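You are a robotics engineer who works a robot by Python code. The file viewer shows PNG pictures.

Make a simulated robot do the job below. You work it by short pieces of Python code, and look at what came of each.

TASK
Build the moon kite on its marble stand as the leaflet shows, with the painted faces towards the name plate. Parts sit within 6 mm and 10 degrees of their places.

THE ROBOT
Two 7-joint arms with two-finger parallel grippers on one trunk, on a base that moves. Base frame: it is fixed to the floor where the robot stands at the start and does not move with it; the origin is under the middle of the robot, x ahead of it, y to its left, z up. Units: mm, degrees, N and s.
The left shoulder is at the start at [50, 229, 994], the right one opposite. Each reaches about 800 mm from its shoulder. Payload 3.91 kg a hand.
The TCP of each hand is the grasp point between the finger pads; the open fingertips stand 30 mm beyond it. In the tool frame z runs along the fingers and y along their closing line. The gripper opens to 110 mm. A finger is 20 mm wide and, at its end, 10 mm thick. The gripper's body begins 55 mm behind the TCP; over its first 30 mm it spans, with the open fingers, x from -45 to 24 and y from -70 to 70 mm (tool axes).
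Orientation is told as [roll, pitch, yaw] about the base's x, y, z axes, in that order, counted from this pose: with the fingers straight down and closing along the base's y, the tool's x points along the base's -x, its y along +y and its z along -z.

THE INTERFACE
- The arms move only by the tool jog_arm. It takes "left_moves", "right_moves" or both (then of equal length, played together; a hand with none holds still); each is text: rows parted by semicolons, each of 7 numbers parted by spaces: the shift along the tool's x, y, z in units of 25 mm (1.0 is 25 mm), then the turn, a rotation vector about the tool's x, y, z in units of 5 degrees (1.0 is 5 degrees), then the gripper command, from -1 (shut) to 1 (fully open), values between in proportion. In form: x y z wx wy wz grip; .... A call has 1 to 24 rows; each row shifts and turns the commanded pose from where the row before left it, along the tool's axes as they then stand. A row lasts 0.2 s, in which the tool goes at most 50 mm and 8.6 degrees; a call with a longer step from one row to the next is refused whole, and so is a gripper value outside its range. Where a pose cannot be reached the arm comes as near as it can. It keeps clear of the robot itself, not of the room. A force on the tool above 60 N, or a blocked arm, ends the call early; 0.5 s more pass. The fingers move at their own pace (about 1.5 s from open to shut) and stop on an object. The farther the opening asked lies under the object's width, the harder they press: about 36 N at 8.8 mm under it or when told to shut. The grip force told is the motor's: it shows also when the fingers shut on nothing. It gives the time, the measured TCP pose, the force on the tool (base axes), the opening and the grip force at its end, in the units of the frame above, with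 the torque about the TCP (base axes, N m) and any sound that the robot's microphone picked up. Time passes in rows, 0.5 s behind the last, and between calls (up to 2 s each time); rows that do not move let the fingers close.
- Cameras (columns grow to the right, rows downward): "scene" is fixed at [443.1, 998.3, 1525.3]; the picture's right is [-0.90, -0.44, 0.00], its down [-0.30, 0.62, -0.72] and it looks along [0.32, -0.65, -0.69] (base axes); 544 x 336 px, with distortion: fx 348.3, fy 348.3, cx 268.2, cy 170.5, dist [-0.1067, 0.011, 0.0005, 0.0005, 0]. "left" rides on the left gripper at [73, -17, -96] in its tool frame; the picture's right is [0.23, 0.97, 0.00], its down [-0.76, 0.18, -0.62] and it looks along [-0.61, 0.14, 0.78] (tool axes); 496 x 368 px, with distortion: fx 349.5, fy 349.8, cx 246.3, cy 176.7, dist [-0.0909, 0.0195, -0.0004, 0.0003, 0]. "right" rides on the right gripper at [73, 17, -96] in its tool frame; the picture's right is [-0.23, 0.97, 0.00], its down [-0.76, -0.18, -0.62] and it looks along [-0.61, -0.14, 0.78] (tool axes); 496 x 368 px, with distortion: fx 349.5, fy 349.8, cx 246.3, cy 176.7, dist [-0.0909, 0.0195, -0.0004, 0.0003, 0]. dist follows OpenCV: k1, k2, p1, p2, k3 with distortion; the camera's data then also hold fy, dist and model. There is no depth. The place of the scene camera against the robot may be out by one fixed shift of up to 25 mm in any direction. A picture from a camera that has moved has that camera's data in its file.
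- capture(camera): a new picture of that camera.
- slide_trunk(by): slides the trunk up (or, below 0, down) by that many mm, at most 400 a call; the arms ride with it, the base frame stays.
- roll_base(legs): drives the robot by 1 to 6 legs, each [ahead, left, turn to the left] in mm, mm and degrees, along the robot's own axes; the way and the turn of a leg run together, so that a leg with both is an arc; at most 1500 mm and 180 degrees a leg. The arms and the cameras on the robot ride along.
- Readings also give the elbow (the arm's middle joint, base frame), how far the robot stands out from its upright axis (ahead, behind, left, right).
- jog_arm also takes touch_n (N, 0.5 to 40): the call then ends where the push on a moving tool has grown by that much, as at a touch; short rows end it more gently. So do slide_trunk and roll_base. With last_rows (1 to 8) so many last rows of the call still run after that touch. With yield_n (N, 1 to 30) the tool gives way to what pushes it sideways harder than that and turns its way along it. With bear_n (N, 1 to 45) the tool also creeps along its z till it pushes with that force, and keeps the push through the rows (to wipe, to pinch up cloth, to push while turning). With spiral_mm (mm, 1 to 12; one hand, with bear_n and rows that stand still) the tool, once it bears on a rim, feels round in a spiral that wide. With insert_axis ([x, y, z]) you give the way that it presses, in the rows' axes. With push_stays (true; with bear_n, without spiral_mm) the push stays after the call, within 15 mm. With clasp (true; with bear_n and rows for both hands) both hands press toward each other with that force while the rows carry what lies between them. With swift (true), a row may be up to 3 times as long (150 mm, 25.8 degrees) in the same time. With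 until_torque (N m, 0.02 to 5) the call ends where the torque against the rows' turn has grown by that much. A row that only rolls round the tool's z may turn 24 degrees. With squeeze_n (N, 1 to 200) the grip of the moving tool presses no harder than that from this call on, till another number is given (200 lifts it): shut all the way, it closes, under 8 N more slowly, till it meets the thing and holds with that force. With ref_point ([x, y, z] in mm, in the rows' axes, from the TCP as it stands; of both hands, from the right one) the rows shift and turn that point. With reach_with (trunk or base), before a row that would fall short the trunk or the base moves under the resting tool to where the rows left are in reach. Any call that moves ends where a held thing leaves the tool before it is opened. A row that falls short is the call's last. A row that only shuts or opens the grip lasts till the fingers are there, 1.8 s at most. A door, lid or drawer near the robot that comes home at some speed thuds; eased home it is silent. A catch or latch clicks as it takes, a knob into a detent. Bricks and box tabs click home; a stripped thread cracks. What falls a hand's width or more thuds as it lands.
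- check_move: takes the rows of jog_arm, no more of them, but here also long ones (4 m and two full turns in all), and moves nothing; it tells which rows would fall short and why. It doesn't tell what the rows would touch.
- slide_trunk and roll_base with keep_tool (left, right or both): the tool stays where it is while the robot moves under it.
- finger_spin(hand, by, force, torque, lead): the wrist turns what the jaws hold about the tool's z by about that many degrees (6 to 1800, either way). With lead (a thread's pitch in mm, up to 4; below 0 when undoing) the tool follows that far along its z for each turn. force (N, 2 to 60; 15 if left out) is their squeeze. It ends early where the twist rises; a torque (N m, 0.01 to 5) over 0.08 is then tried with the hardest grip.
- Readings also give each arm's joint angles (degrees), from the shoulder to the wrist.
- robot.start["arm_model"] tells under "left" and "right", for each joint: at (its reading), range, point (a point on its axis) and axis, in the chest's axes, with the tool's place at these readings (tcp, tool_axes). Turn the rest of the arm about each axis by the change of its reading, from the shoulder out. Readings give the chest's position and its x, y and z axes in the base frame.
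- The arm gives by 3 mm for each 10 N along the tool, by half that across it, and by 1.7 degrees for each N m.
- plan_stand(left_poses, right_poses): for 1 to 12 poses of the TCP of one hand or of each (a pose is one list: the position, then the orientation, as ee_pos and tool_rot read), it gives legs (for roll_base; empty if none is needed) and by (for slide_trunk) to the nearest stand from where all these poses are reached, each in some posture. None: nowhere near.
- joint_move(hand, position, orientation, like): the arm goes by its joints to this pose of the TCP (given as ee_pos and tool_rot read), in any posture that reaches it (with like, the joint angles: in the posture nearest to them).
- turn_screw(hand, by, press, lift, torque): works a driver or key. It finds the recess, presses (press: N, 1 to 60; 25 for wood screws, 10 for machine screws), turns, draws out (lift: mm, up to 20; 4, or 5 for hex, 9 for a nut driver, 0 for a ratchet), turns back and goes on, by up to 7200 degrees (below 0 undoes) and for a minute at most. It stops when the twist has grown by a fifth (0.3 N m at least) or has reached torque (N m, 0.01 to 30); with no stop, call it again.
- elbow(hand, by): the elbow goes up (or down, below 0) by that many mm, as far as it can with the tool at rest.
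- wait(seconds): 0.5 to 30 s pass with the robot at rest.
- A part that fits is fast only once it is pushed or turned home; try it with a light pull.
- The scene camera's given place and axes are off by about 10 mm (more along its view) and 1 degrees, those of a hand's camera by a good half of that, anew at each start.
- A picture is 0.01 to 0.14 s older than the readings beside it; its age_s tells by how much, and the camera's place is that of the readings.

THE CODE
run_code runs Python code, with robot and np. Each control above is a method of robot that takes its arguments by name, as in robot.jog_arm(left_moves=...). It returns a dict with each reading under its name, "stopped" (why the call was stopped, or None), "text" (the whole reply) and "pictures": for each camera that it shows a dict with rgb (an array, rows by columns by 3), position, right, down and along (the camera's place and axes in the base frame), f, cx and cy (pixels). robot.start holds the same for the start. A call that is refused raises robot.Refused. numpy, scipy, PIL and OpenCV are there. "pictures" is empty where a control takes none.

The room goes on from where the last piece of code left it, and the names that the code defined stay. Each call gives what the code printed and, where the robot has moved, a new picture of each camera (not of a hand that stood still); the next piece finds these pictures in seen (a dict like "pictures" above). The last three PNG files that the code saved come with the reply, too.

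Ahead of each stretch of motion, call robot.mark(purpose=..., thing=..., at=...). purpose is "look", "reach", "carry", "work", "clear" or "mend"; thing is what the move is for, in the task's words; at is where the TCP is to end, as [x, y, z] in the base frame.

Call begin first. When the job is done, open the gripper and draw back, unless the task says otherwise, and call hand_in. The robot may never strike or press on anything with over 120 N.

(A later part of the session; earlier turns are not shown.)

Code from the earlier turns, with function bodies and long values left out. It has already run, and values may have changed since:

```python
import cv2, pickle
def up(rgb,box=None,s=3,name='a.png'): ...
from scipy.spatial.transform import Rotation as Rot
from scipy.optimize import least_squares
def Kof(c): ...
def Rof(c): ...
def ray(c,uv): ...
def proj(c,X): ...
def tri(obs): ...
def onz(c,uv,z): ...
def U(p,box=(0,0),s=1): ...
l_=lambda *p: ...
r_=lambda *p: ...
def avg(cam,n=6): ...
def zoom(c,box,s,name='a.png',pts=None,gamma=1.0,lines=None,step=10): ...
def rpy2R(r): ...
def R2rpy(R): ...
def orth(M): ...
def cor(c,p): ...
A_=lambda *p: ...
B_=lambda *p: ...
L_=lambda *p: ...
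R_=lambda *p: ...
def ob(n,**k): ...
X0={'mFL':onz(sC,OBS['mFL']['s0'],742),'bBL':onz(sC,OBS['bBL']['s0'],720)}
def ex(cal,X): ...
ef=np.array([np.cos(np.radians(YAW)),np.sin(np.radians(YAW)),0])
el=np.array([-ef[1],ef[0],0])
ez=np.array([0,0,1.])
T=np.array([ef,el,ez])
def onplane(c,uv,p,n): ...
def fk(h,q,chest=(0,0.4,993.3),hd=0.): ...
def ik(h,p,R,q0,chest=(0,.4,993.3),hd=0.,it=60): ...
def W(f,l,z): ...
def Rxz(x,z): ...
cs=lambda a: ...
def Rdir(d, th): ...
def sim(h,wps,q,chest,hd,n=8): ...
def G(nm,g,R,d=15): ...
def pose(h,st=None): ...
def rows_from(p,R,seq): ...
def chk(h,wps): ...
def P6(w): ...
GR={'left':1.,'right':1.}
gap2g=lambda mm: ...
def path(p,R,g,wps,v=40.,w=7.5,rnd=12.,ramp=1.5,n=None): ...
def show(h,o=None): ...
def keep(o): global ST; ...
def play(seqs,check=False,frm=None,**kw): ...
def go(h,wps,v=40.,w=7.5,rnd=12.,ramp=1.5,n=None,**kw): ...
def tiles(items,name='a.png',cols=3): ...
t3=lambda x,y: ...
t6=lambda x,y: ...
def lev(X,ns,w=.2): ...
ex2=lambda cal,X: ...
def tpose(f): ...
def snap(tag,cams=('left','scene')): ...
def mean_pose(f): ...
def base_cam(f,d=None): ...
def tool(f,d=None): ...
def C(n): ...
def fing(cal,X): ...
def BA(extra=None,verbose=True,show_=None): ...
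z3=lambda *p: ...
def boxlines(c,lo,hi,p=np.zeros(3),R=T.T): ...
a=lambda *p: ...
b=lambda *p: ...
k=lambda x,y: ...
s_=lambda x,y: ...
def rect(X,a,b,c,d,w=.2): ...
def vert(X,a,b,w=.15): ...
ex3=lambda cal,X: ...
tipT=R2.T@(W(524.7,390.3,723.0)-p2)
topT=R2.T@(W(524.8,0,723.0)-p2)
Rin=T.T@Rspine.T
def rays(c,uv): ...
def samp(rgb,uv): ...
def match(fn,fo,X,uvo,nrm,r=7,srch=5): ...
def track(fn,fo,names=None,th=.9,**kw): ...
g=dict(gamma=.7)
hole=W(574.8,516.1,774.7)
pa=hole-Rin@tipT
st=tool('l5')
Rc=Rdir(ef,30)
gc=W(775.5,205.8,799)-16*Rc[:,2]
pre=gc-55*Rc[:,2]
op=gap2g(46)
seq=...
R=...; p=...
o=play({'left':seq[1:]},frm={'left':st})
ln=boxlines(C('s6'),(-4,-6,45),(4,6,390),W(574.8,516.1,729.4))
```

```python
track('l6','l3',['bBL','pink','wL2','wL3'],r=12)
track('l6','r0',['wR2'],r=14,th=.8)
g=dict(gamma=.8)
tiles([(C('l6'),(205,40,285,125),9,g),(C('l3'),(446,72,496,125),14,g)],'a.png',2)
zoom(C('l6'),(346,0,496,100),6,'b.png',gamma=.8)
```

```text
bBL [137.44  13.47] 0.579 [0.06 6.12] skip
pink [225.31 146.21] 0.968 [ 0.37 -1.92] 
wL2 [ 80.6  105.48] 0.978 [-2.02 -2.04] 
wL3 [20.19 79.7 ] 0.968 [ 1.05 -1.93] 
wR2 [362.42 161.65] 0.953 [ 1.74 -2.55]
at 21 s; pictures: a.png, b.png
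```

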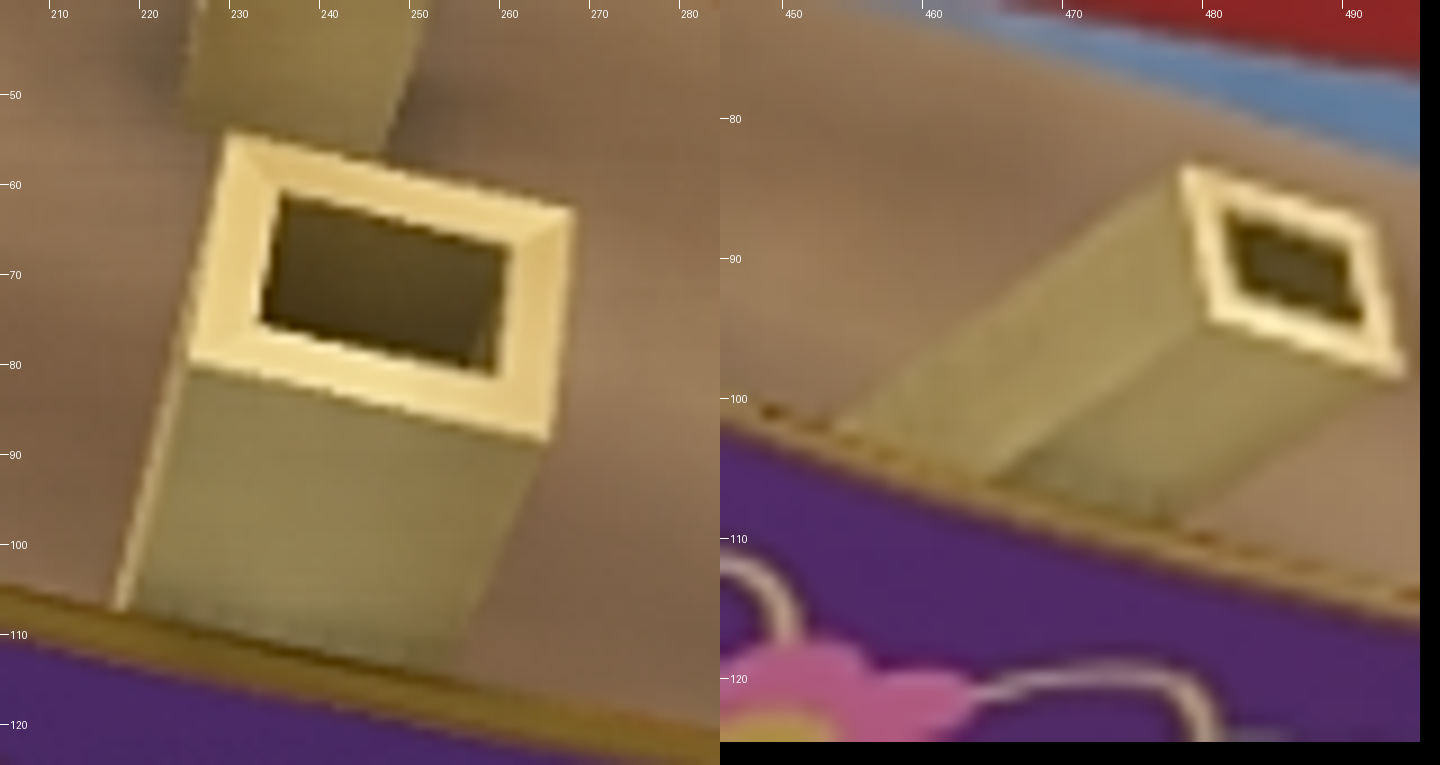

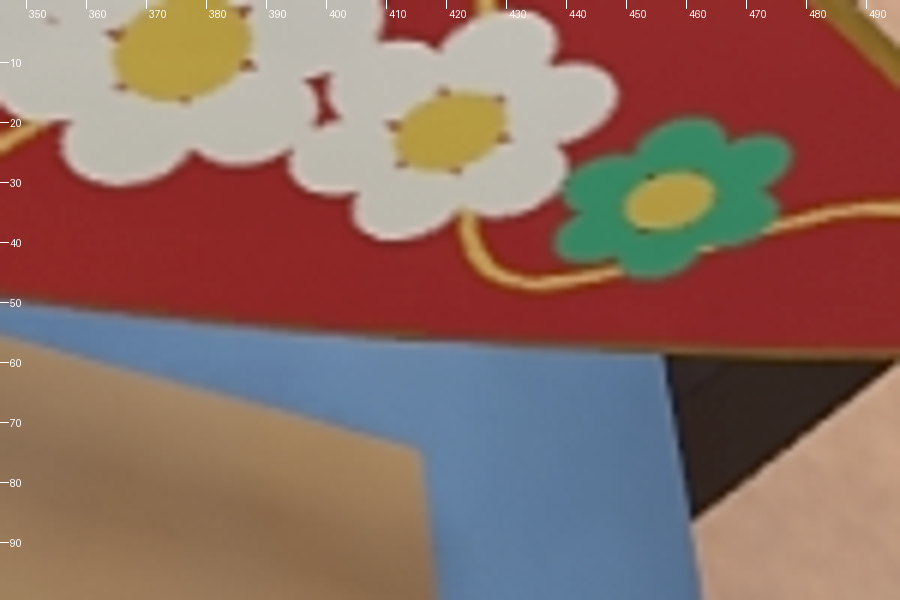

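```python
a=lambda *p:U(p,(205,40),9); b=lambda x,y:U((x-720,y),(446,72),14); c_=lambda *p:U(p,(346,0),6)
ob('qBL',l6=a(226,130),l3=b(1180,161)); ob('qBR',l6=a(575,209),l3=b(1371,222)); ob('qFR',l6=a(550,443),l3=b(1405,379)); ob('qFL',l6=a(187,358),l3=b(1209,315))
ob('crS',l6=a(385,283))
ob('bBR',l6=c_(424,453)); X0['bBR']=X0['bBL']+X0['bFR']-X0['bFL']
ob('gR3',l6=c_(450,131),s0=A_(672,203)); ob('gR4',l6=c_(669,200),s0=A_(715,170)); ob('gR2',l6=c_(182,48),s0=A_(616,246))
def rect(X,a,b,c,d,w=.1):
    r=list((X[a]+X[c]-X[b]-X[d])/w)+[(X[a][2]-X[b][2])/w,(X[a][2]-X[d][2])/w]
    u=X[b]-X[a];v=X[d]-X[a]; r.append(u@v/np.linalg.norm(u)/w); return r
def sym(X,c,a,b,w=.3): return list((X[a]+X[b]-2*X[c])/w)
ex4=lambda cal,X: ex3(cal,X)+rect(X,'qFR','qBR','qBL','qFL')+rect(X,'bFR','bBR','bBL','bFL')+sym(X,'gC','gL2','gR2')+sym(X,'gC','gL3','gR3')+sym(X,'gC','gL4','gR4')
BA(ex4,True,['qBL','qBR','qFR','qFL','crS','pink','wL1','wR1','wL2','wR2','gC','gL4','gR4','gL3','gR3','bBL','bFL','bBR','hBL','hFL'])
c=C('l6'); q=X0['qFL']
print('inner',[T@onz(c,a(*p),q[2]) for p in[(281,190),(513,245),(497,377),(259,321)]])
print('edges',[T@onplane(c,a(*p),q,ef) for p in[(127,610),(447,670),(290,640)]], T@onplane(c,a(280,690),X0['pink'],ef))
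print('wing sleeve base',[T@onz(c,a(*p),X0['bBL'][2]) for p in[(183,115),(381,160)]])
```

```text
cost 63.6167827230115 dof 198
scene [-7.66  4.89  3.1  -0.53  0.12  0.3 ] [3.07 3.53 3.42 0.18 0.16 0.13]
left [-0.03 -1.5  -1.01  0.05  0.27 -0.53] [0.2  0.48 0.56 0.09 0.06 0.07]
right [-2.79  4.3  -5.46 -0.09  0.42  0.44] [0.42 0.6  0.61 0.15 0.13 0.1 ]
l0 [ 0.19  0.43 -0.53] [ 0.04 -0.02  0.02] | cam-mean [0.21 0.03 0.12]
r0 [-0.26  0.01  0.27] [0.01 0.   0.03] | cam-mean [-0.08  0.37 -0.32]
l1 [ 0.04 -0.04 -0.4 ] [-0.06  0.09  0.  ] | cam-mean [-0.63 -0.24 -0.49]
l2 [ 0.28 -0.26  0.39] [ 0.02 -0.02 -0.08] | cam-mean [0.3  1.13 0.68]
l3 [ 0.61 -0.01  0.52] [-0.05 -0.04  0.11] | cam-mean [-0.51  0.6  -0.79]
l4 [-0.07 -0.47  0.15] [-0.04 -0.   -0.  ] | cam-mean [-0.07  0.84  0.57]
l5 [-0.29  0.37  0.12] [-0.    0.03  0.06] | cam-mean [-0.08 -0.14 -0.12]
l6 [-0.49 -0.04 -0.55] [ 0.02  0.02 -0.04] | cam-mean [0.64 0.28 0.72]
bFL [650.97 295.95 710.34] [0.45 0.37 0.63] {'s0': 0.1, 'l0': 0.1, 'r0': 0.4, 'l1': 0.3, 'l3': 0.3, 'l4': 0.2, 'l5': 0.7}
bBL [899.57 295.93 710.35] [0.89 0.62 0.64] {'s0': 0.5, 'l3': 0.4, 'l4': 0.0, 'l5': 0.0}
pink [765.19 205.93 749.46] [0.58 0.43 0.75] {'s0': 0.4, 'l0': 0.1, 'r0': 0.2, 'l3': 0.1, 'l4': 0.1, 'l6': 0.1}
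wL1 [765.19 252.56 754.34] [0.65 0.55 0.77] {'s0': 0.3, 'l0': 0.1, 'l3': 0.2, 'l4': 0.1, 'l5': 0.2}
wL2 [765.09 290.58 765.26] [0.55 0.39 0.65] {'s0': 0.2, 'l0': 0.4, 'l3': 0.1, 'l4': 0.0, 'l5': 0.2, 'l6': 0.1}
wR1 [764.78 159.74 754.26] [0.67 0.57 0.76] {'s0': 0.1, 'r0': 0.2, 'l3': 0.1}
wR2 [765.29 121.7  765.26] [0.59 0.53 0.68] {'s0': 0.2, 'r0': 0.3, 'l6': 0.1}
hBL [579.05 522.36 775.2 ] [0.57 0.44 0.75] {'l3': 0.0, 'l0': 0.1}
hFL [570.49 522.39 775.19] [0.56 0.44 0.75] {'l3': 0.1, 'l0': 0.1}
crS [775.41 206.2  811.82] [0.67 0.51 0.82] {'l3': 0.1, 's0': 0.4, 'l6': 0.0}
gC [862.23 206.59 797.  ] [1.16 1.09 1.12] {'l3': 0.4, 's0': 0.3}
gL3 [862.33 319.79 796.95] [1.86 1.65 1.73] {'l3': 0.1, 's0': 0.1}
gL4 [861.48 349.49 797.48] [1.68 1.34 1.54] {'l3': 0.1, 's0': 0.2}
qBL [783.01 215.74 811.85] [0.65 0.47 0.75] {'l6': 0.1, 'l3': 0.1}
qBR [782.98 196.53 811.85] [0.64 0.51 0.75] {'l6': 0.2, 'l3': 0.1}
qFR [767.79 196.55 811.85] [0.61 0.5  0.75] {'l6': 0.2, 'l3': 0.2}
qFL [767.83 215.75 811.87] [0.61 0.46 0.74] {'l6': 0.2, 'l3': 0.2}
bBR [899.59  31.34 710.36] [0.81 0.76 0.64] {'l6': 0.1}
gR3 [862.07  93.4  796.98] [1.85 1.9  1.73] {'l6': 0.1, 's0': 0.1}
gR4 [862.93  63.7  796.42] [1.6  1.9  1.55] {'l6': 0.1, 's0': 0.2}
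inner [array([779.81, 212.37, 811.87]), array([779.72, 199.71, 811.87]), array([771.04, 199.7 , 811.87]), array([771.19, 212.4 , 811.87])]
edges [array([767.83, 215.56, 787.48]), array([767.83, 196.6 , 788.28]), array([767.83, 205.96, 787.93])] [765.19 205.97 786.63]
wing sleeve base [array([870.64, 215.29, 710.35]), array([870.73, 196.28, 710.35])]
at 21 s; pictures: none, as the robot has not moved
```

```python
st=tool('l6')
gc=W(775.4,206.15,802.5)-17*Rc[:,2]
seq=path(*st,GR['left'],[(gc,Rc,gap2g(36))],v=18)
seq+=[(gc,Rc,gap2g(36)),(gc,Rc,-1),(gc,Rc,-1)]
play({'left':seq},check=True,frm={'left':st})
robot.mark(purpose='reach',thing='purple crescent',at=list(map(float,gc)))
o=play({'left':seq},frm={'left':st})
snap('7')
zoom(C('l7'),(0,0,496,300),3,'a.png',pts=proj(C('l7'),list(X0.values())),step=20)
zoom(C('l7'),(205,85,305,185),9,'b.png',gamma=.8)
```

```text
8 rows every row is in reach
left t 23.9 stop None | T [759.8  207.61 811.2 ] rot [0.2, 60.2, 169.4] F [ 0.58 -1.93 -0.5 ] M [-0.14 -0.09 -0.01] gap 18.3 36.1 q [65.4, -19.7, 19.9, 33.3, -19.5, -36.7, 172.2]
    {'left_mean force': [0.1, -0.76, -0.09], 'right_mean force': [0.12, 0.14, 0.09], "left joints allow a turn about the tool's z of": [360.0, 0.0]}
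    off aim [-0.88  1.46  0.2 ] [-0.1  -0.2   0.18]
l7 cam-derived tcp [759.11 207.29 811.43] [  0.18  60.14 169.35] minus ee [-0.69 -0.31  0.23] [ 0.01  0.06 -0.04]
at 24 s; pictures: scene, left, a.png, b.png
```

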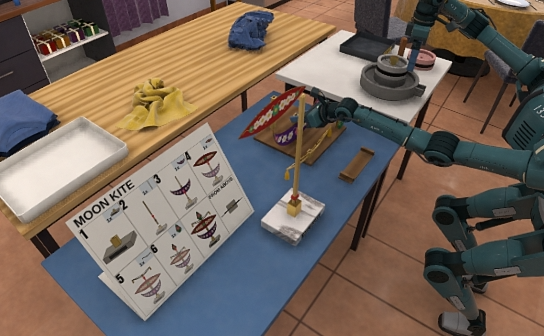

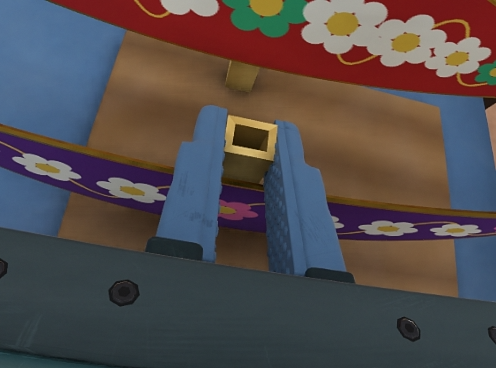

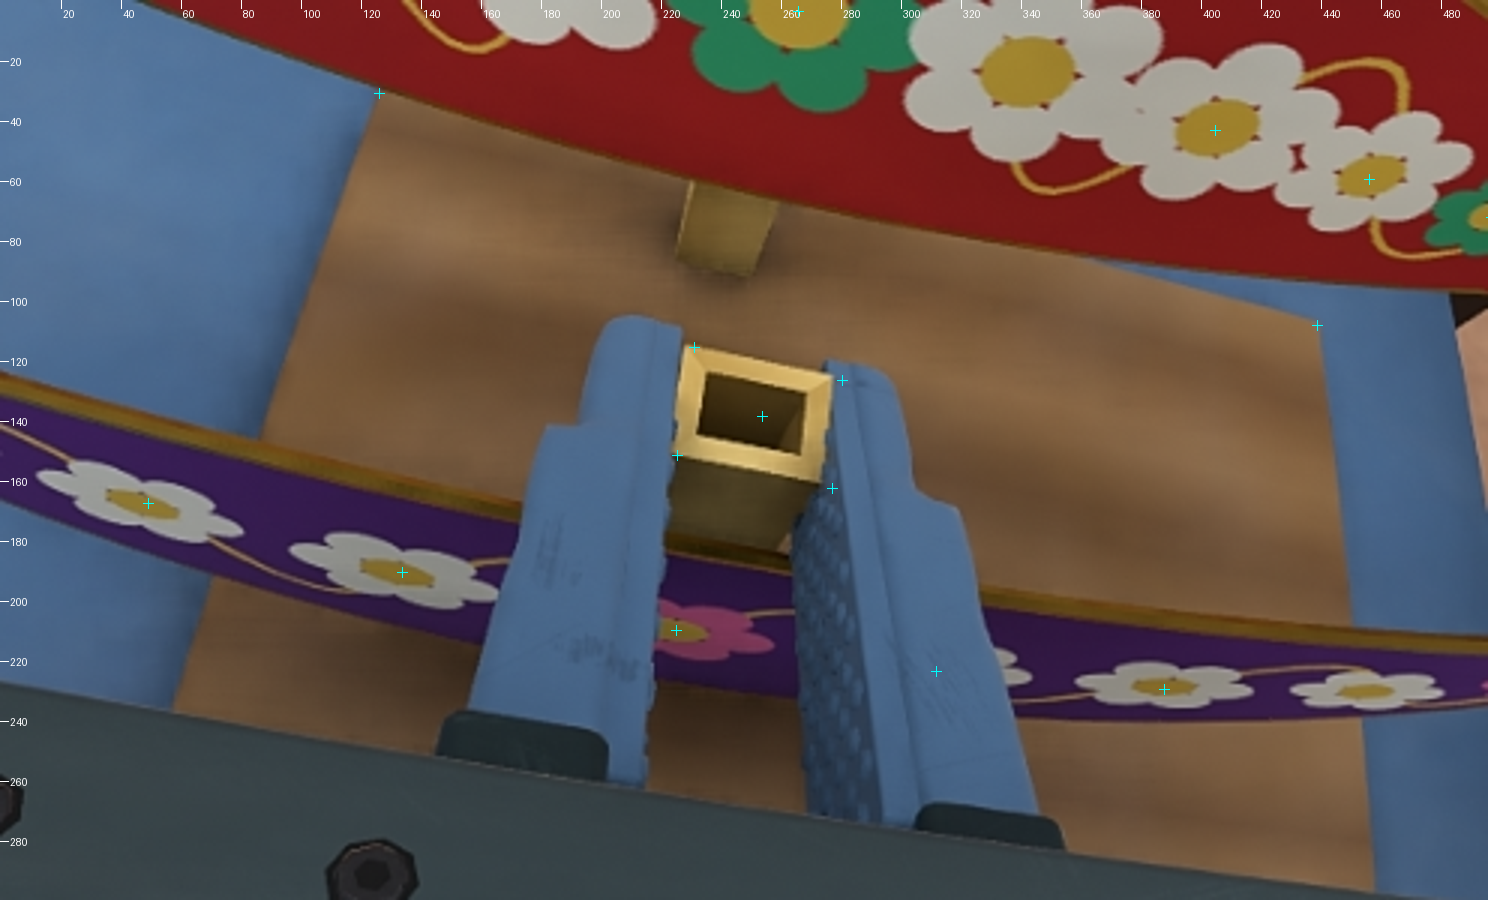

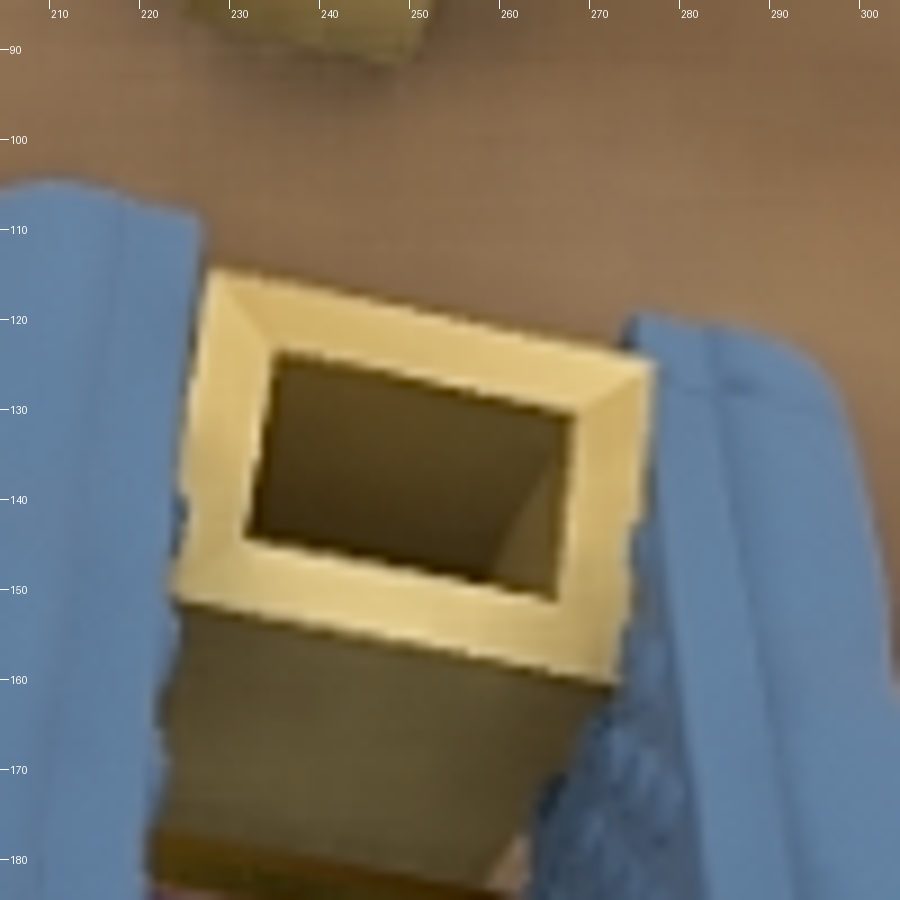

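```python
track('l7','l6',['bBR','gR3'],r=10); ob('gR2',l7=U((1216,128),(0,0),3))
BA(ex4,False)
st=tool('l7'); print(T@st[0])
ph=W(590,478,1223)-17*Rc[:,2]
seq=path(*st,-1,[(gc+8*ez,Rc,None,12),(gc+100*ez,Rc,None,25),(W(660,320,1185)-17*Rc[:,2],Rc),(W(600,440,1223)-17*Rc[:,2],Rc),(ph,Rc)],v=42,rnd=15)
for p,R,_ in seq: print(T@(p+17*R[:,2]))
rws=rows_from(*st,seq); t=robot.check_move(left_moves='; '.join(rws))['text']; print(t)
if t=='every row is in reach':
    robot.mark(purpose='carry',thing='purple crescent',at=list(map(float,W(575,516,894)-17*Rc[:,2])))
    o=play({'left':seq},frm={'left':st})
    snap('8')
    zoom(C('l8'),(0,0,496,300),3,'a.png',pts=proj(C('l8'),list(X0.values())),lines=boxlines(C('l8'),(-4,-6,45),(4,6,390),W(574.8,516.1,729.4)),step=20)
    zoom(C('s8'),(255,10,375,130),9,'b.png')
```

```text
bBR [439.51 107.43] 0.998 [ 0.73 -0.9 ] 
gR3 [456.51  58.36] 0.887 [ 0.41 -1.03] skip
cost 64.48704390772554 dof 202
[759.23 207.49 811.07]
[774.6  206.92 806.8 ]
[775.39 206.16 826.29]
[775.4  206.15 850.77]
[775.4  206.15 875.33]
[773.96 207.57 900.99]
[762.33 219.05 934.49]
[747.72 233.46 970.26]
[ 733.1   247.88 1006.04]
[ 718.49  262.3  1041.83]
[ 703.87  276.72 1077.61]
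[ 689.25  291.14 1113.39]
[ 674.63  305.57 1149.17]
[ 659.56  323.04 1181.41]
[ 642.27  355.47 1196.22]
[ 624.51  390.97 1207.47]
[ 606.96  426.6  1218.41]
[ 593.55  464.73 1222.93]
[ 590.  478. 1223.]
every row is in reach
left t 27.9 stop None | T [ 576.73  477.34 1232.4 ] rot [-0.3, 60.1, 169.0] F [ 0.06  0.22 -0.2 ] M [ 0.01  0.01 -0.02] gap 18.3 36.1 q [107.3, 5.0, 31.7, 45.0, -11.4, -93.6, 149.0]
    {"left joints allow a turn about the tool's z of": [340.0, -30.0]}
    off aim [ 1.45 -0.66  0.9 ] [ 0.15 -0.1   0.21]
l8 cam-derived tcp [ 576.53  477.28 1233.13] [ -0.35  60.01 168.88] minus ee [-0.2  -0.06  0.73] [ 0.02  0.09 -0.08]
at 28 s; pictures: scene, left, a.png, b.png
```

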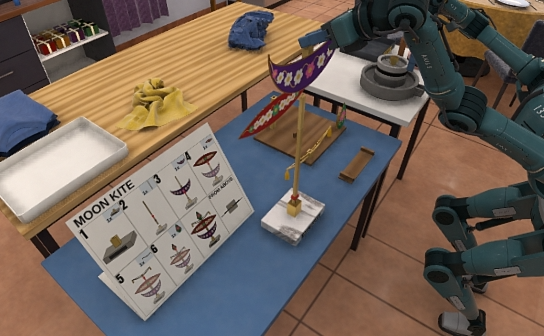

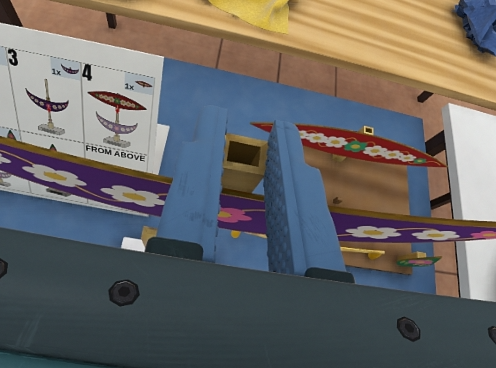

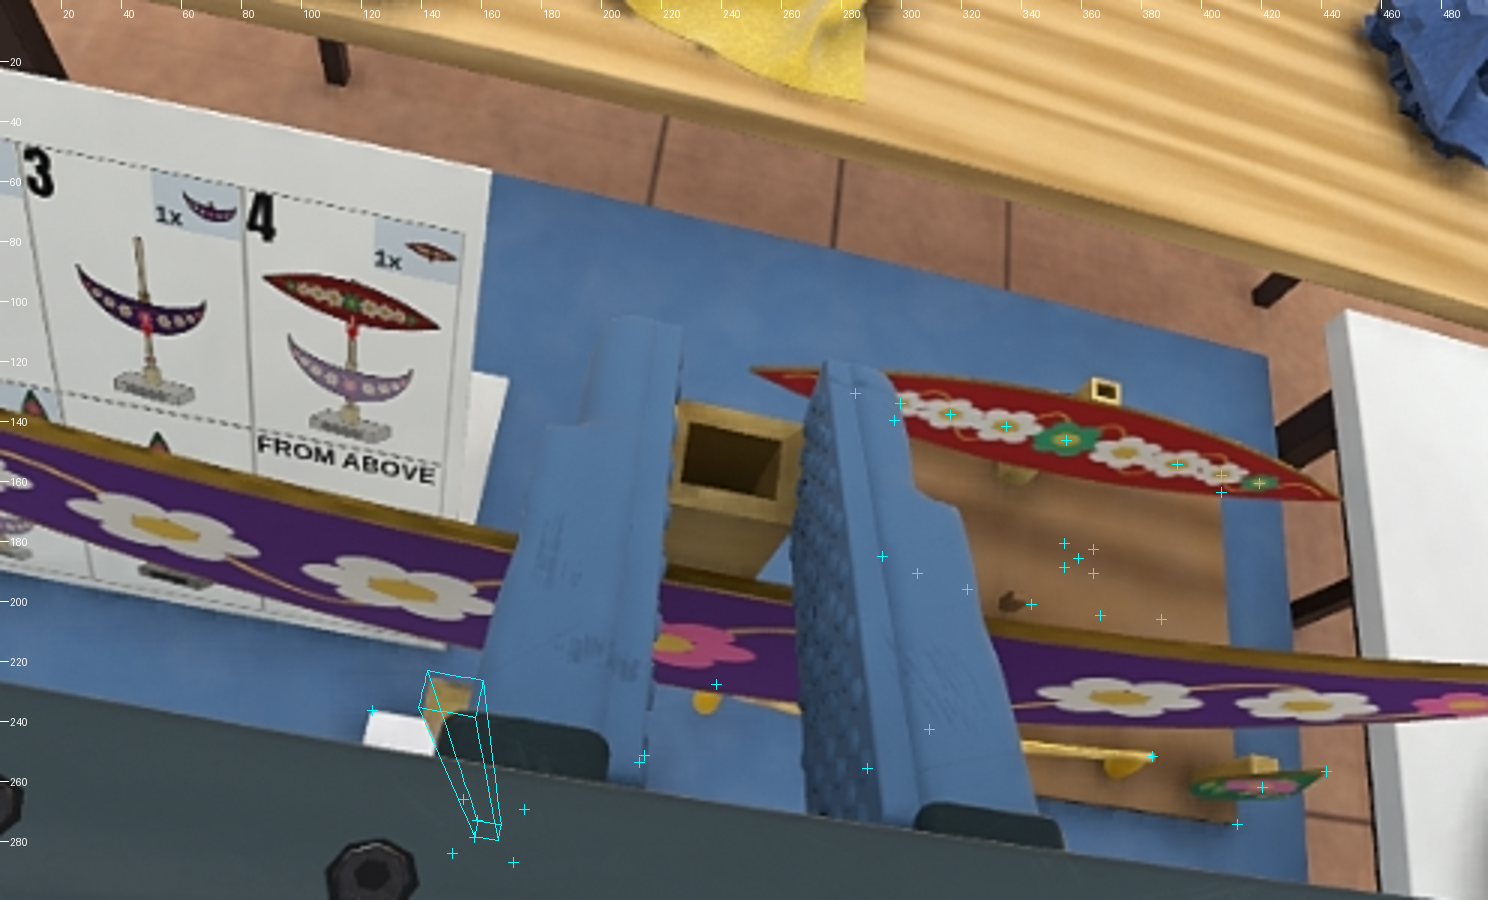

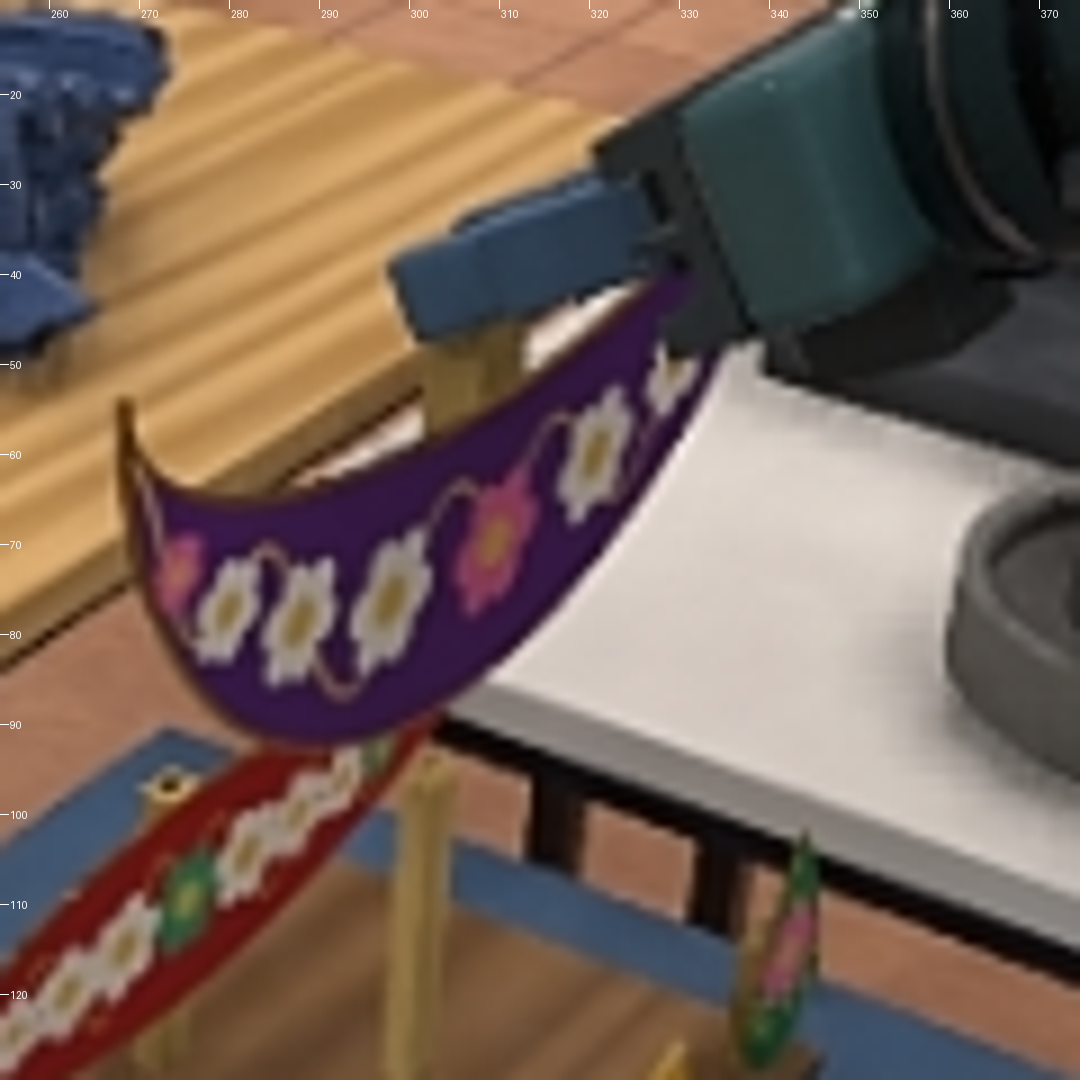

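```python
g=dict(gamma=.7)
tiles([(C('l8'),(205,120,285,200),9,g),(C('l8'),(115,205,175,265),12,g),(C('l8'),(330,112,390,172),12,g),(C('l8'),(388,228,448,288),12,g)],'a.png',2)
def blob(c,uv,r=14):
    # centre of a yellow flower heart near uv
    x,y=int(round(uv[0])),int(round(uv[1])); x0,y0=max(0,x-r),max(0,y-r)
    p=c['rgb'][y0:y+r+1,x0:x+r+1].astype(float)
    v=np.minimum(p[...,0],p[...,1])-p[...,2]
    s=6; V=cv2.resize(v,None,fx=s,fy=s,interpolation=cv2.INTER_CUBIC)
    cy,cx=int((uv[1]-y0+.5)*s),int((uv[0]-x0+.5)*s)
    m=(V>.6*V[cy,cx]).astype(np.uint8); n,lab=cv2.connectedComponents(m); ys,xs=np.nonzero(lab==lab[cy,cx])
    return ((xs.mean()+.5)/s-.5+x0,(ys.mean()+.5)/s-.5+y0)
for p in[(165,528),(400,589),(1118,697),(1320,706)]: print(z3(*p),blob(C('l8'),z3(*p),18))
for p in[(229,610),(300,622),(391,602),(495,541),(596,455)]: print(U(p,(255,10),9),blob(C('s8'),U(p,(255,10),9),5))
tiles([(C('s8'),(290,82,315,112),20),(C('s3'),(299,50,324,80),20),(C('s5'),(290,82,315,112),20)],'b.png')
```

```text
(54.666666666666664, 175.66666666666666) (np.float64(54.52955236853542), np.float64(175.84322033898306))
(133.0, 196.0) (np.float64(133.87545509708738), np.float64(196.22279530744336))
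(372.3333333333333, 232.0) (np.float64(372.50134223040345), np.float64(232.19270593649333))
(439.6666666666667, 235.0) (np.float64(435.32440125638004), np.float64(234.91686297605025))
(280.0, 77.33333333333333) (np.float64(279.8189655172414), np.float64(77.41091954022988))
(287.8888888888889, 78.66666666666667) (np.float64(287.8126450116009), np.float64(78.78944315545243))
(298.0, 76.44444444444444) (np.float64(297.84672929714685), np.float64(76.39509394572025))
(309.55555555555554, 69.66666666666666) (np.float64(309.53290598290596), np.float64(69.66452991452991))
(320.77777777777777, 60.111111111111114) (np.float64(320.68530419880034), np.float64(59.98736075407027))
at 28 s; pictures: a.png, b.png
```

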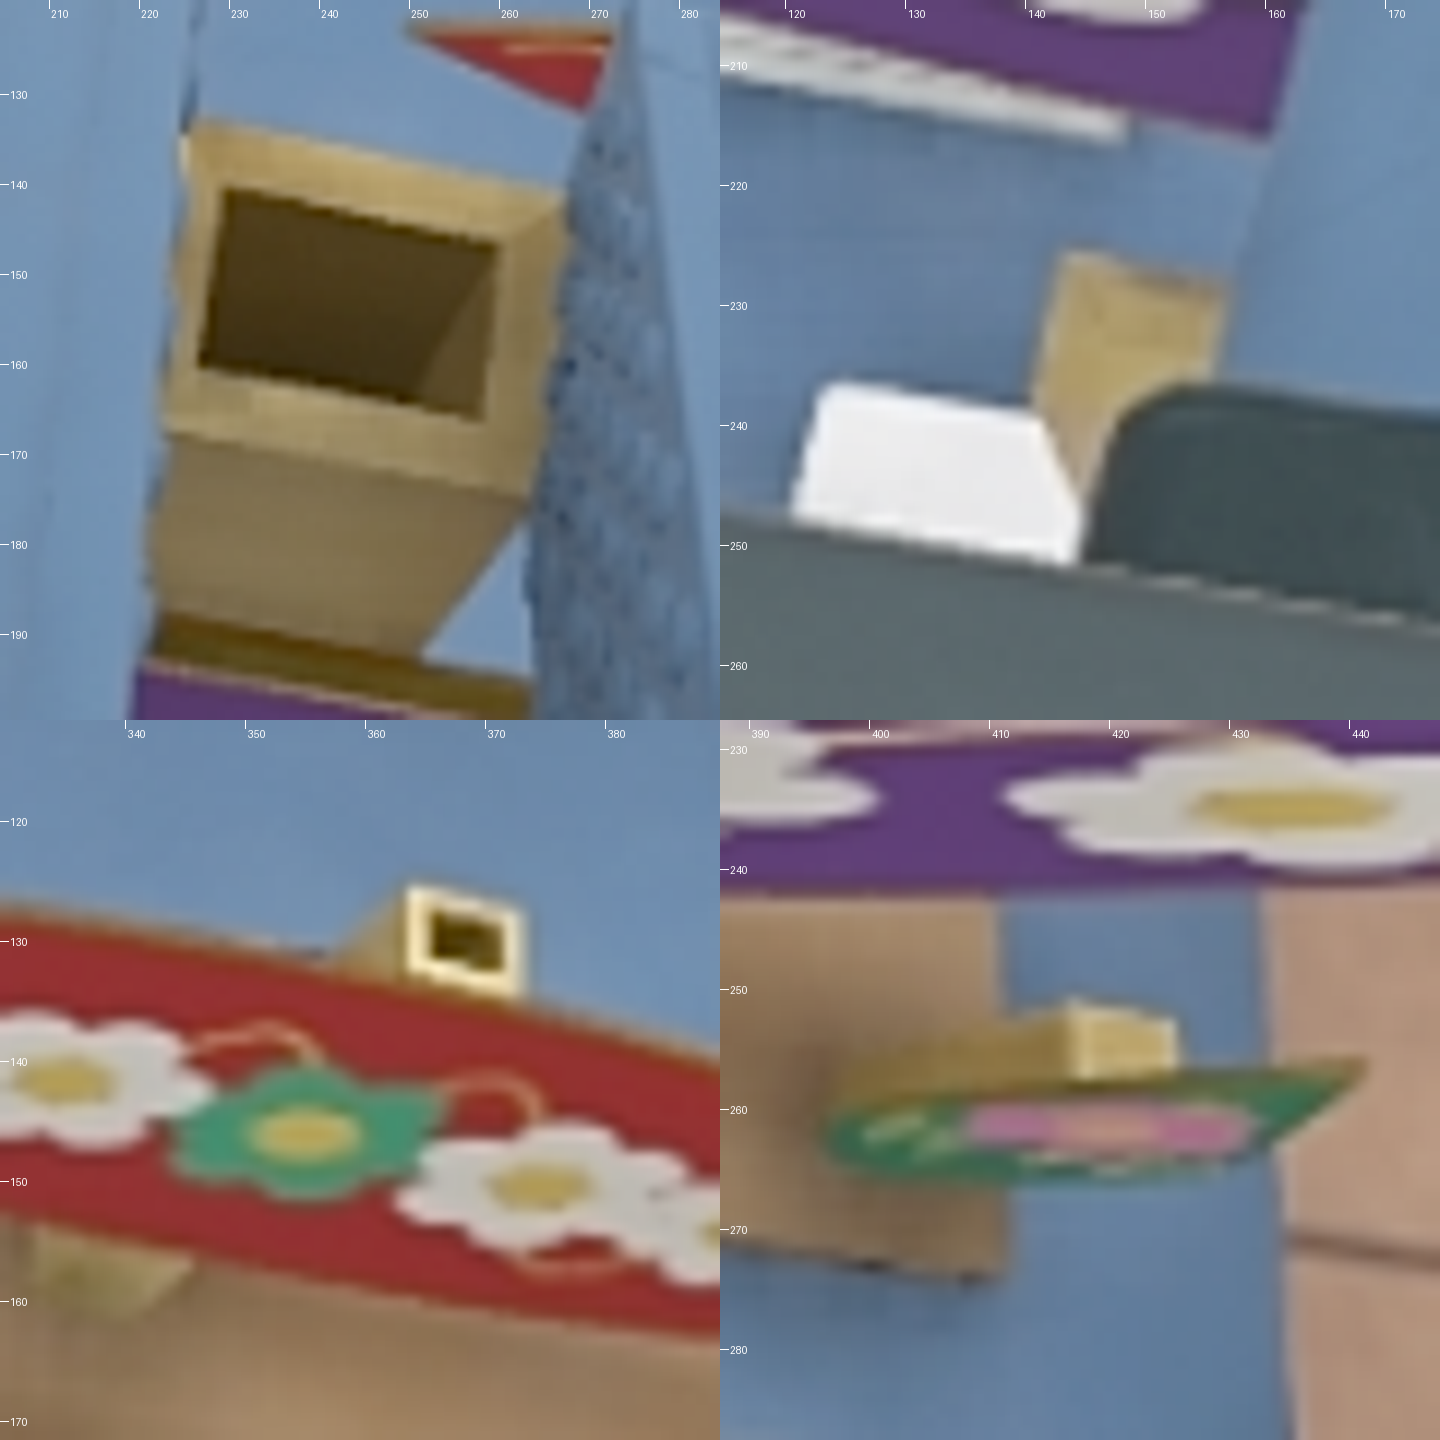

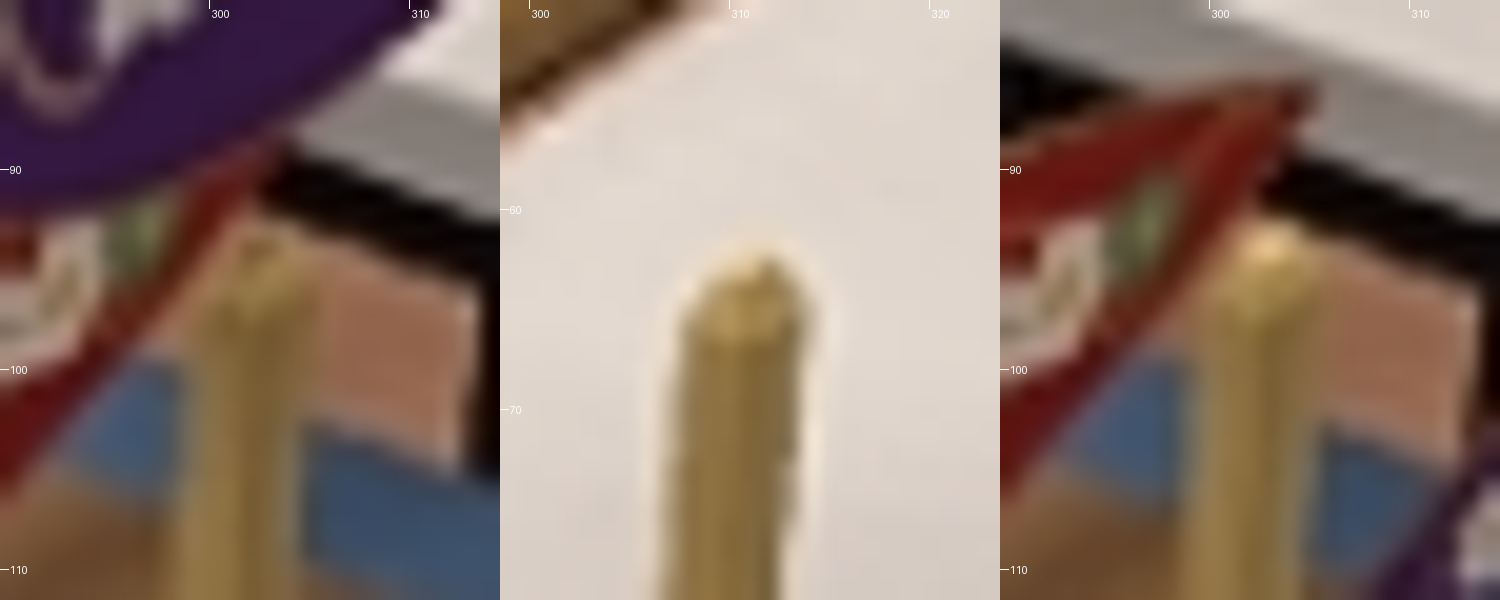

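```python
t1=lambda x,y:U((x,y),(205,120),9); t2=lambda x,y:U((x-720,y),(115,205),12); t3=lambda x,y:U((x,y-720),(330,112),12); t4=lambda x,y:U((x-720,y-720),(388,228),12)
c8=C('l8')
for n in('gC','gL1','gL2','gR2','gR3','gR4'): ob(n,l8=blob(c8,proj(c8,X0[n])[0],7))
ob('mBL',l8=t2(822,379)); ob('bFR',l8=t4(1012,1272)); ob('headtip',l8=t4(1370,1062)); ob('wS',l8=t3(467,942),s0=A_(460,211))
BA(ex4,True,['wS','gC','gL4','gR4','headtip','headfl','hBL','hFL','bBL'])
O=sum(X0[n] for n in('qBL','qBR','qFL','qFR'))/4; O=O-(O[2]-X0['bBL'][2])*ez
MC={n:T@(X0[n]-O) for n in('pink','wL1','wL2','wL3','wR1','wR2','qBL','qBR','qFL','qFR')}
Hc=MC['qBL'][2]; MC['wR3']=MC['wL3']*[1,-1,1]
MC.update(iBL=[4.35,6.35,Hc],iBR=[4.35,-6.35,Hc],iFR=[-4.35,-6.35,Hc],iFL=[-4.35,6.35,Hc])
print(MC)
def pnp(M,obs,p0,R0_=T.T,prior=None):
    def res(v):
        R=Rot.from_rotvec(np.radians(T.T@v[3:])).as_matrix()@R0_
        r=[(proj(C(f),p0+T.T@v[:3]+R@np.array(M[n]))[0]-uv)/s for f,n,uv,s in obs]
        if prior is not None: r.append(v/prior)
        return np.concatenate(r)
    s=least_squares(res,np.zeros(6)); v=s.x
    print('origin',T@p0+v[:3],'rot',v[3:],'sd',np.sqrt(np.diag(np.linalg.inv(s.jac.T@s.jac))),'\n res',s.fun)
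    return p0+T.T@v[:3],Rot.from_rotvec(np.radians(T.T@v[3:])).as_matrix()@R0_
ol=[('l8','iBL',t1(225,186),.3),('l8','iBR',t1(502,243),.3),('l8','iFR',t1(484,423),.3),('l8','iFL',t1(196,365),.3),
('l8','wL2',(54.53,175.84),.4),('l8','wL1',(133.88,196.22),.5),('l8','wR2',(372.5,232.19),.4),('l8','wR3',(435.32,234.92),.5)]
os_=[('s8','wL3',(279.82,77.41),.3),('s8','wL2',(287.81,78.79),.3),('s8','wL1',(297.85,76.4),.3),('s8','pink',(309.53,69.66),.3),('s8','wR1',(320.69,59.99),.3)]
pc,Rcr=pnp(MC,ol,W(590,478,1120)); pc2,Rcr2=pnp(MC,ol+os_,W(590,478,1120))
print('tool',T@tool('l8')[0],T@np.degrees(Rot.from_matrix(tool('l8')[1]@Rc.T).as_rotvec()))
for z in(1113,1115,1117): print(z,T@onz(C('l8'),t2(1061,246),z),T@onz(C('l8'),t2(1028,397),z),T@onz(C('l8'),t2(1225,281),z))
for z in(1119,1121): print(z,T@onz(C('s8'),U((260,262),(290,82),20),z))
p,R=tool('l3'); tp=p+R@topT; print('s3 check',T@tp,T@onz(C('s3'),U((255,280),(299,50),20),tp[2]))
p,R=tool('l5'); tp=p+R@topT; print('s5 check',T@tp,T@onz(C('s5'),U((270,255),(290,82),20),tp[2]))
```

```text
cost 67.73145714775885 dof 221
scene [-7.82  5.88  4.06 -0.48  0.14  0.3 ] [2.96 3.32 2.98 0.17 0.15 0.13]
left [-0.05 -1.49 -1.09  0.02  0.27 -0.53] [0.18 0.43 0.54 0.08 0.06 0.06]
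right [-2.81  4.38 -5.57 -0.09  0.43  0.43] [0.41 0.59 0.59 0.15 0.13 0.1 ]
l0 [ 0.11  0.41 -0.54] [ 0.04 -0.01  0.02] | cam-mean [0.21 0.03 0.12]
r0 [-0.19 -0.11  0.38] [ 0.01 -0.    0.03] | cam-mean [-0.08  0.37 -0.32]
l1 [ 0.04 -0.05 -0.37] [-0.07  0.08  0.  ] | cam-mean [-0.63 -0.24 -0.49]
l2 [ 0.27 -0.25  0.39] [ 0.03 -0.02 -0.08] | cam-mean [0.3  1.13 0.68]
l3 [0.71 0.07 0.67] [-0.04 -0.05  0.12] | cam-mean [-0.51  0.6  -0.79]
l4 [ 0.01 -0.36  0.29] [-0.04 -0.01  0.01] | cam-mean [-0.07  0.84  0.57]
l5 [-0.22  0.48  0.26] [-0.    0.02  0.07] | cam-mean [-0.08 -0.14 -0.12]
l6 [-0.38  0.01 -0.51] [ 0.    0.01 -0.04] | cam-mean [0.64 0.28 0.72]
l7 [-0.23 -0.02 -0.29] [ 0.05  0.02 -0.  ] | cam-mean [-0.35 -0.16  0.11]
l8 [-0.06 -0.14 -0.24] [-0.02  0.02 -0.04] | cam-mean [-0.1  -0.03  0.37]
bBL [899.45 296.06 710.49] [0.79 0.57 0.61] {'s0': 0.5, 'l3': 0.4, 'l4': 0.0, 'l5': 0.0}
headtip [666.75  55.07 827.69] [0.62 0.5  0.81] {'s0': 0.1, 'r0': 0.1, 'l8': 0.2}
headfl [664.88  55.77 771.14] [0.94 0.55 1.3 ] {'s0': 0.0, 'r0': 0.0}
hBL [579.04 522.44 775.31] [0.56 0.42 0.74] {'l3': 0.0, 'l0': 0.1}
hFL [570.48 522.48 775.29] [0.55 0.42 0.74] {'l3': 0.1, 'l0': 0.1}
gC [861.9  206.8  797.33] [0.82 0.74 0.88] {'l3': 0.4, 's0': 0.2, 'l8': 0.0}
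gL4 [861.21 349.63 797.76] [1.32 1.07 1.28] {'l3': 0.1, 's0': 0.2}
gR4 [862.55  64.01 796.81] [1.08 1.29 1.16] {'l6': 0.1, 's0': 0.2, 'l8': 0.1}
wS [870.13 206.92 848.37] [1.8  2.33 2.88] {'l8': 0.1, 's0': 0.2}
{'pink': array([-10.18,  -0.25,  39.07]), 'wL1': array([-10.2 ,  46.4 ,  43.96]), 'wL2': array([-10.27,  84.41,  54.86]), 'wL3': array([-10.18, 112.38,  70.02]), 'wR1': array([-10.57, -46.49,  43.88]), 'wR2': array([-10.05, -84.5 ,  54.85]), 'qBL': array([  7.6 ,   9.59, 101.5 ]), 'qBR': array([  7.58,  -9.61, 101.51]), 'qFL': array([ -7.56,   9.61, 101.53]), 'qFR': array([ -7.61,  -9.59, 101.51]), 'wR3': array([ -10.18, -112.38,   70.02]), 'iBL': [4.35, 6.35, np.float64(101.5044505784208)], 'iBR': [4.35, -6.35, np.float64(101.5044505784208)], 'iFR': [-4.35, -6.35, np.float64(101.5044505784208)], 'iFL': [-4.35, 6.35, np.float64(101.5044505784208)]}
origin [ 594.32  477.71 1119.62] rot [ 0.29 -1.54  0.24] sd [0.28 0.15 0.25 0.09 0.2  0.08] 
 res [ 0.41  0.36  0.04  0.21 -1.28 -0.73  0.71  0.18 -0.41  0.19  0.09 -0.44  1.62 -0.09 -1.25  0.28]
origin [ 594.45  477.98 1120.57] rot [ 0.4  -1.87  0.27] sd [0.26 0.14 0.21 0.08 0.18 0.08] 
 res [ 0.71 -0.08  1.07 -0.03 -0.33 -0.32  0.92  0.43 -3.16 -0.76 -1.03 -1.15  2.77 -0.33  0.13  0.41 -0.01  3.48 -0.41  2.85 -0.39  1.74 -0.52  2.4
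 -0.15  1.88]
tool [ 576.57  477.17 1232.53] [ 0.14 -0.03  0.13]
1113 [ 578.89  521.87 1113.  ] [ 570.48  521.78 1113.  ] [ 578.54  512.81 1113.  ]
1115 [ 578.48  521.63 1115.  ] [ 570.13  521.54 1115.  ] [ 578.13  512.65 1115.  ]
1117 [ 578.06  521.4  1117.  ] [ 569.79  521.3  1117.  ] [ 577.72  512.49 1117.  ]
1119 [ 575.58  511.59 1119.  ]
1121 [ 573.96  514.39 1121.  ]
s3 check [ 576.19  490.13 1180.34] [ 575.87  484.52 1180.34]
s5 check [ 574.72  515.98 1120.04] [ 574.63  511.22 1120.04]
at 28 s; pictures: none, as the robot has not moved
```

```python
st=tool('l8')
inP=st[1].T@(pc-st[0]); inR=st[1].T@orth(2*Rcr+Rcr2)
def tcp_for(f,l,z,R=T.T):
    Rt=R@inR.T; return W(f,l,z)-Rt@inP,Rt
f0,l0=574.4,515.65
seq=path(*st,-1,[tcp_for(592,490,1130),tcp_for(f0,l0,1130),tcp_for(f0,l0,1126)],v=6,rnd=2,ramp=1)
seq+=[(*tcp_for(f0,l0,z),-1) for z in(1123.5,1121,1118.5,1116,1113,1109,1104,1099,1094,1089,1084)]
print(len(seq))
print(robot.check_move(left_moves='; '.join(rows_from(*st,[(*tcp_for(f0,l0,z),-1) for z in(1130,1050,950,850,800)])))['text'])
o=play({'left':seq},frm={'left':st},touch_n=5)
snap('9')
p,R=tool('l9'); print('mouth',T@(p+R@inP))
zoom(C('s9'),(245,20,365,140),8,'a.png')
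tiles([(C('l8'),(205,120,285,230),6,g),(C('l9'),(205,120,285,230),6,g)],'b.png')
```

```text
21
every row is in reach
left t 32.6 stop None | T [ 560.16  515.08 1199.1 ] rot [0.4, 58.1, 169.4] F [-0.53  0.1   0.1 ] M [ 0.    0.   -0.01] gap 18.3 36.1 q [103.4, 8.1, 33.5, 49.1, -10.1, -97.1, 144.7]
    {"left joints allow a turn about the tool's z of": [340.0, -30.0]}
    off aim [ 0.26 -0.74  1.72] [-0.03  0.28  0.13]
l9 cam-derived tcp [ 559.95  516.65 1198.51] [  0.51  58.01 169.37] minus ee [-0.21  1.57 -0.59] [-0.06  0.09 -0.13]
mouth [ 573.91  515.59 1085.35]
at 33 s; pictures: scene, left, a.png, b.png
```

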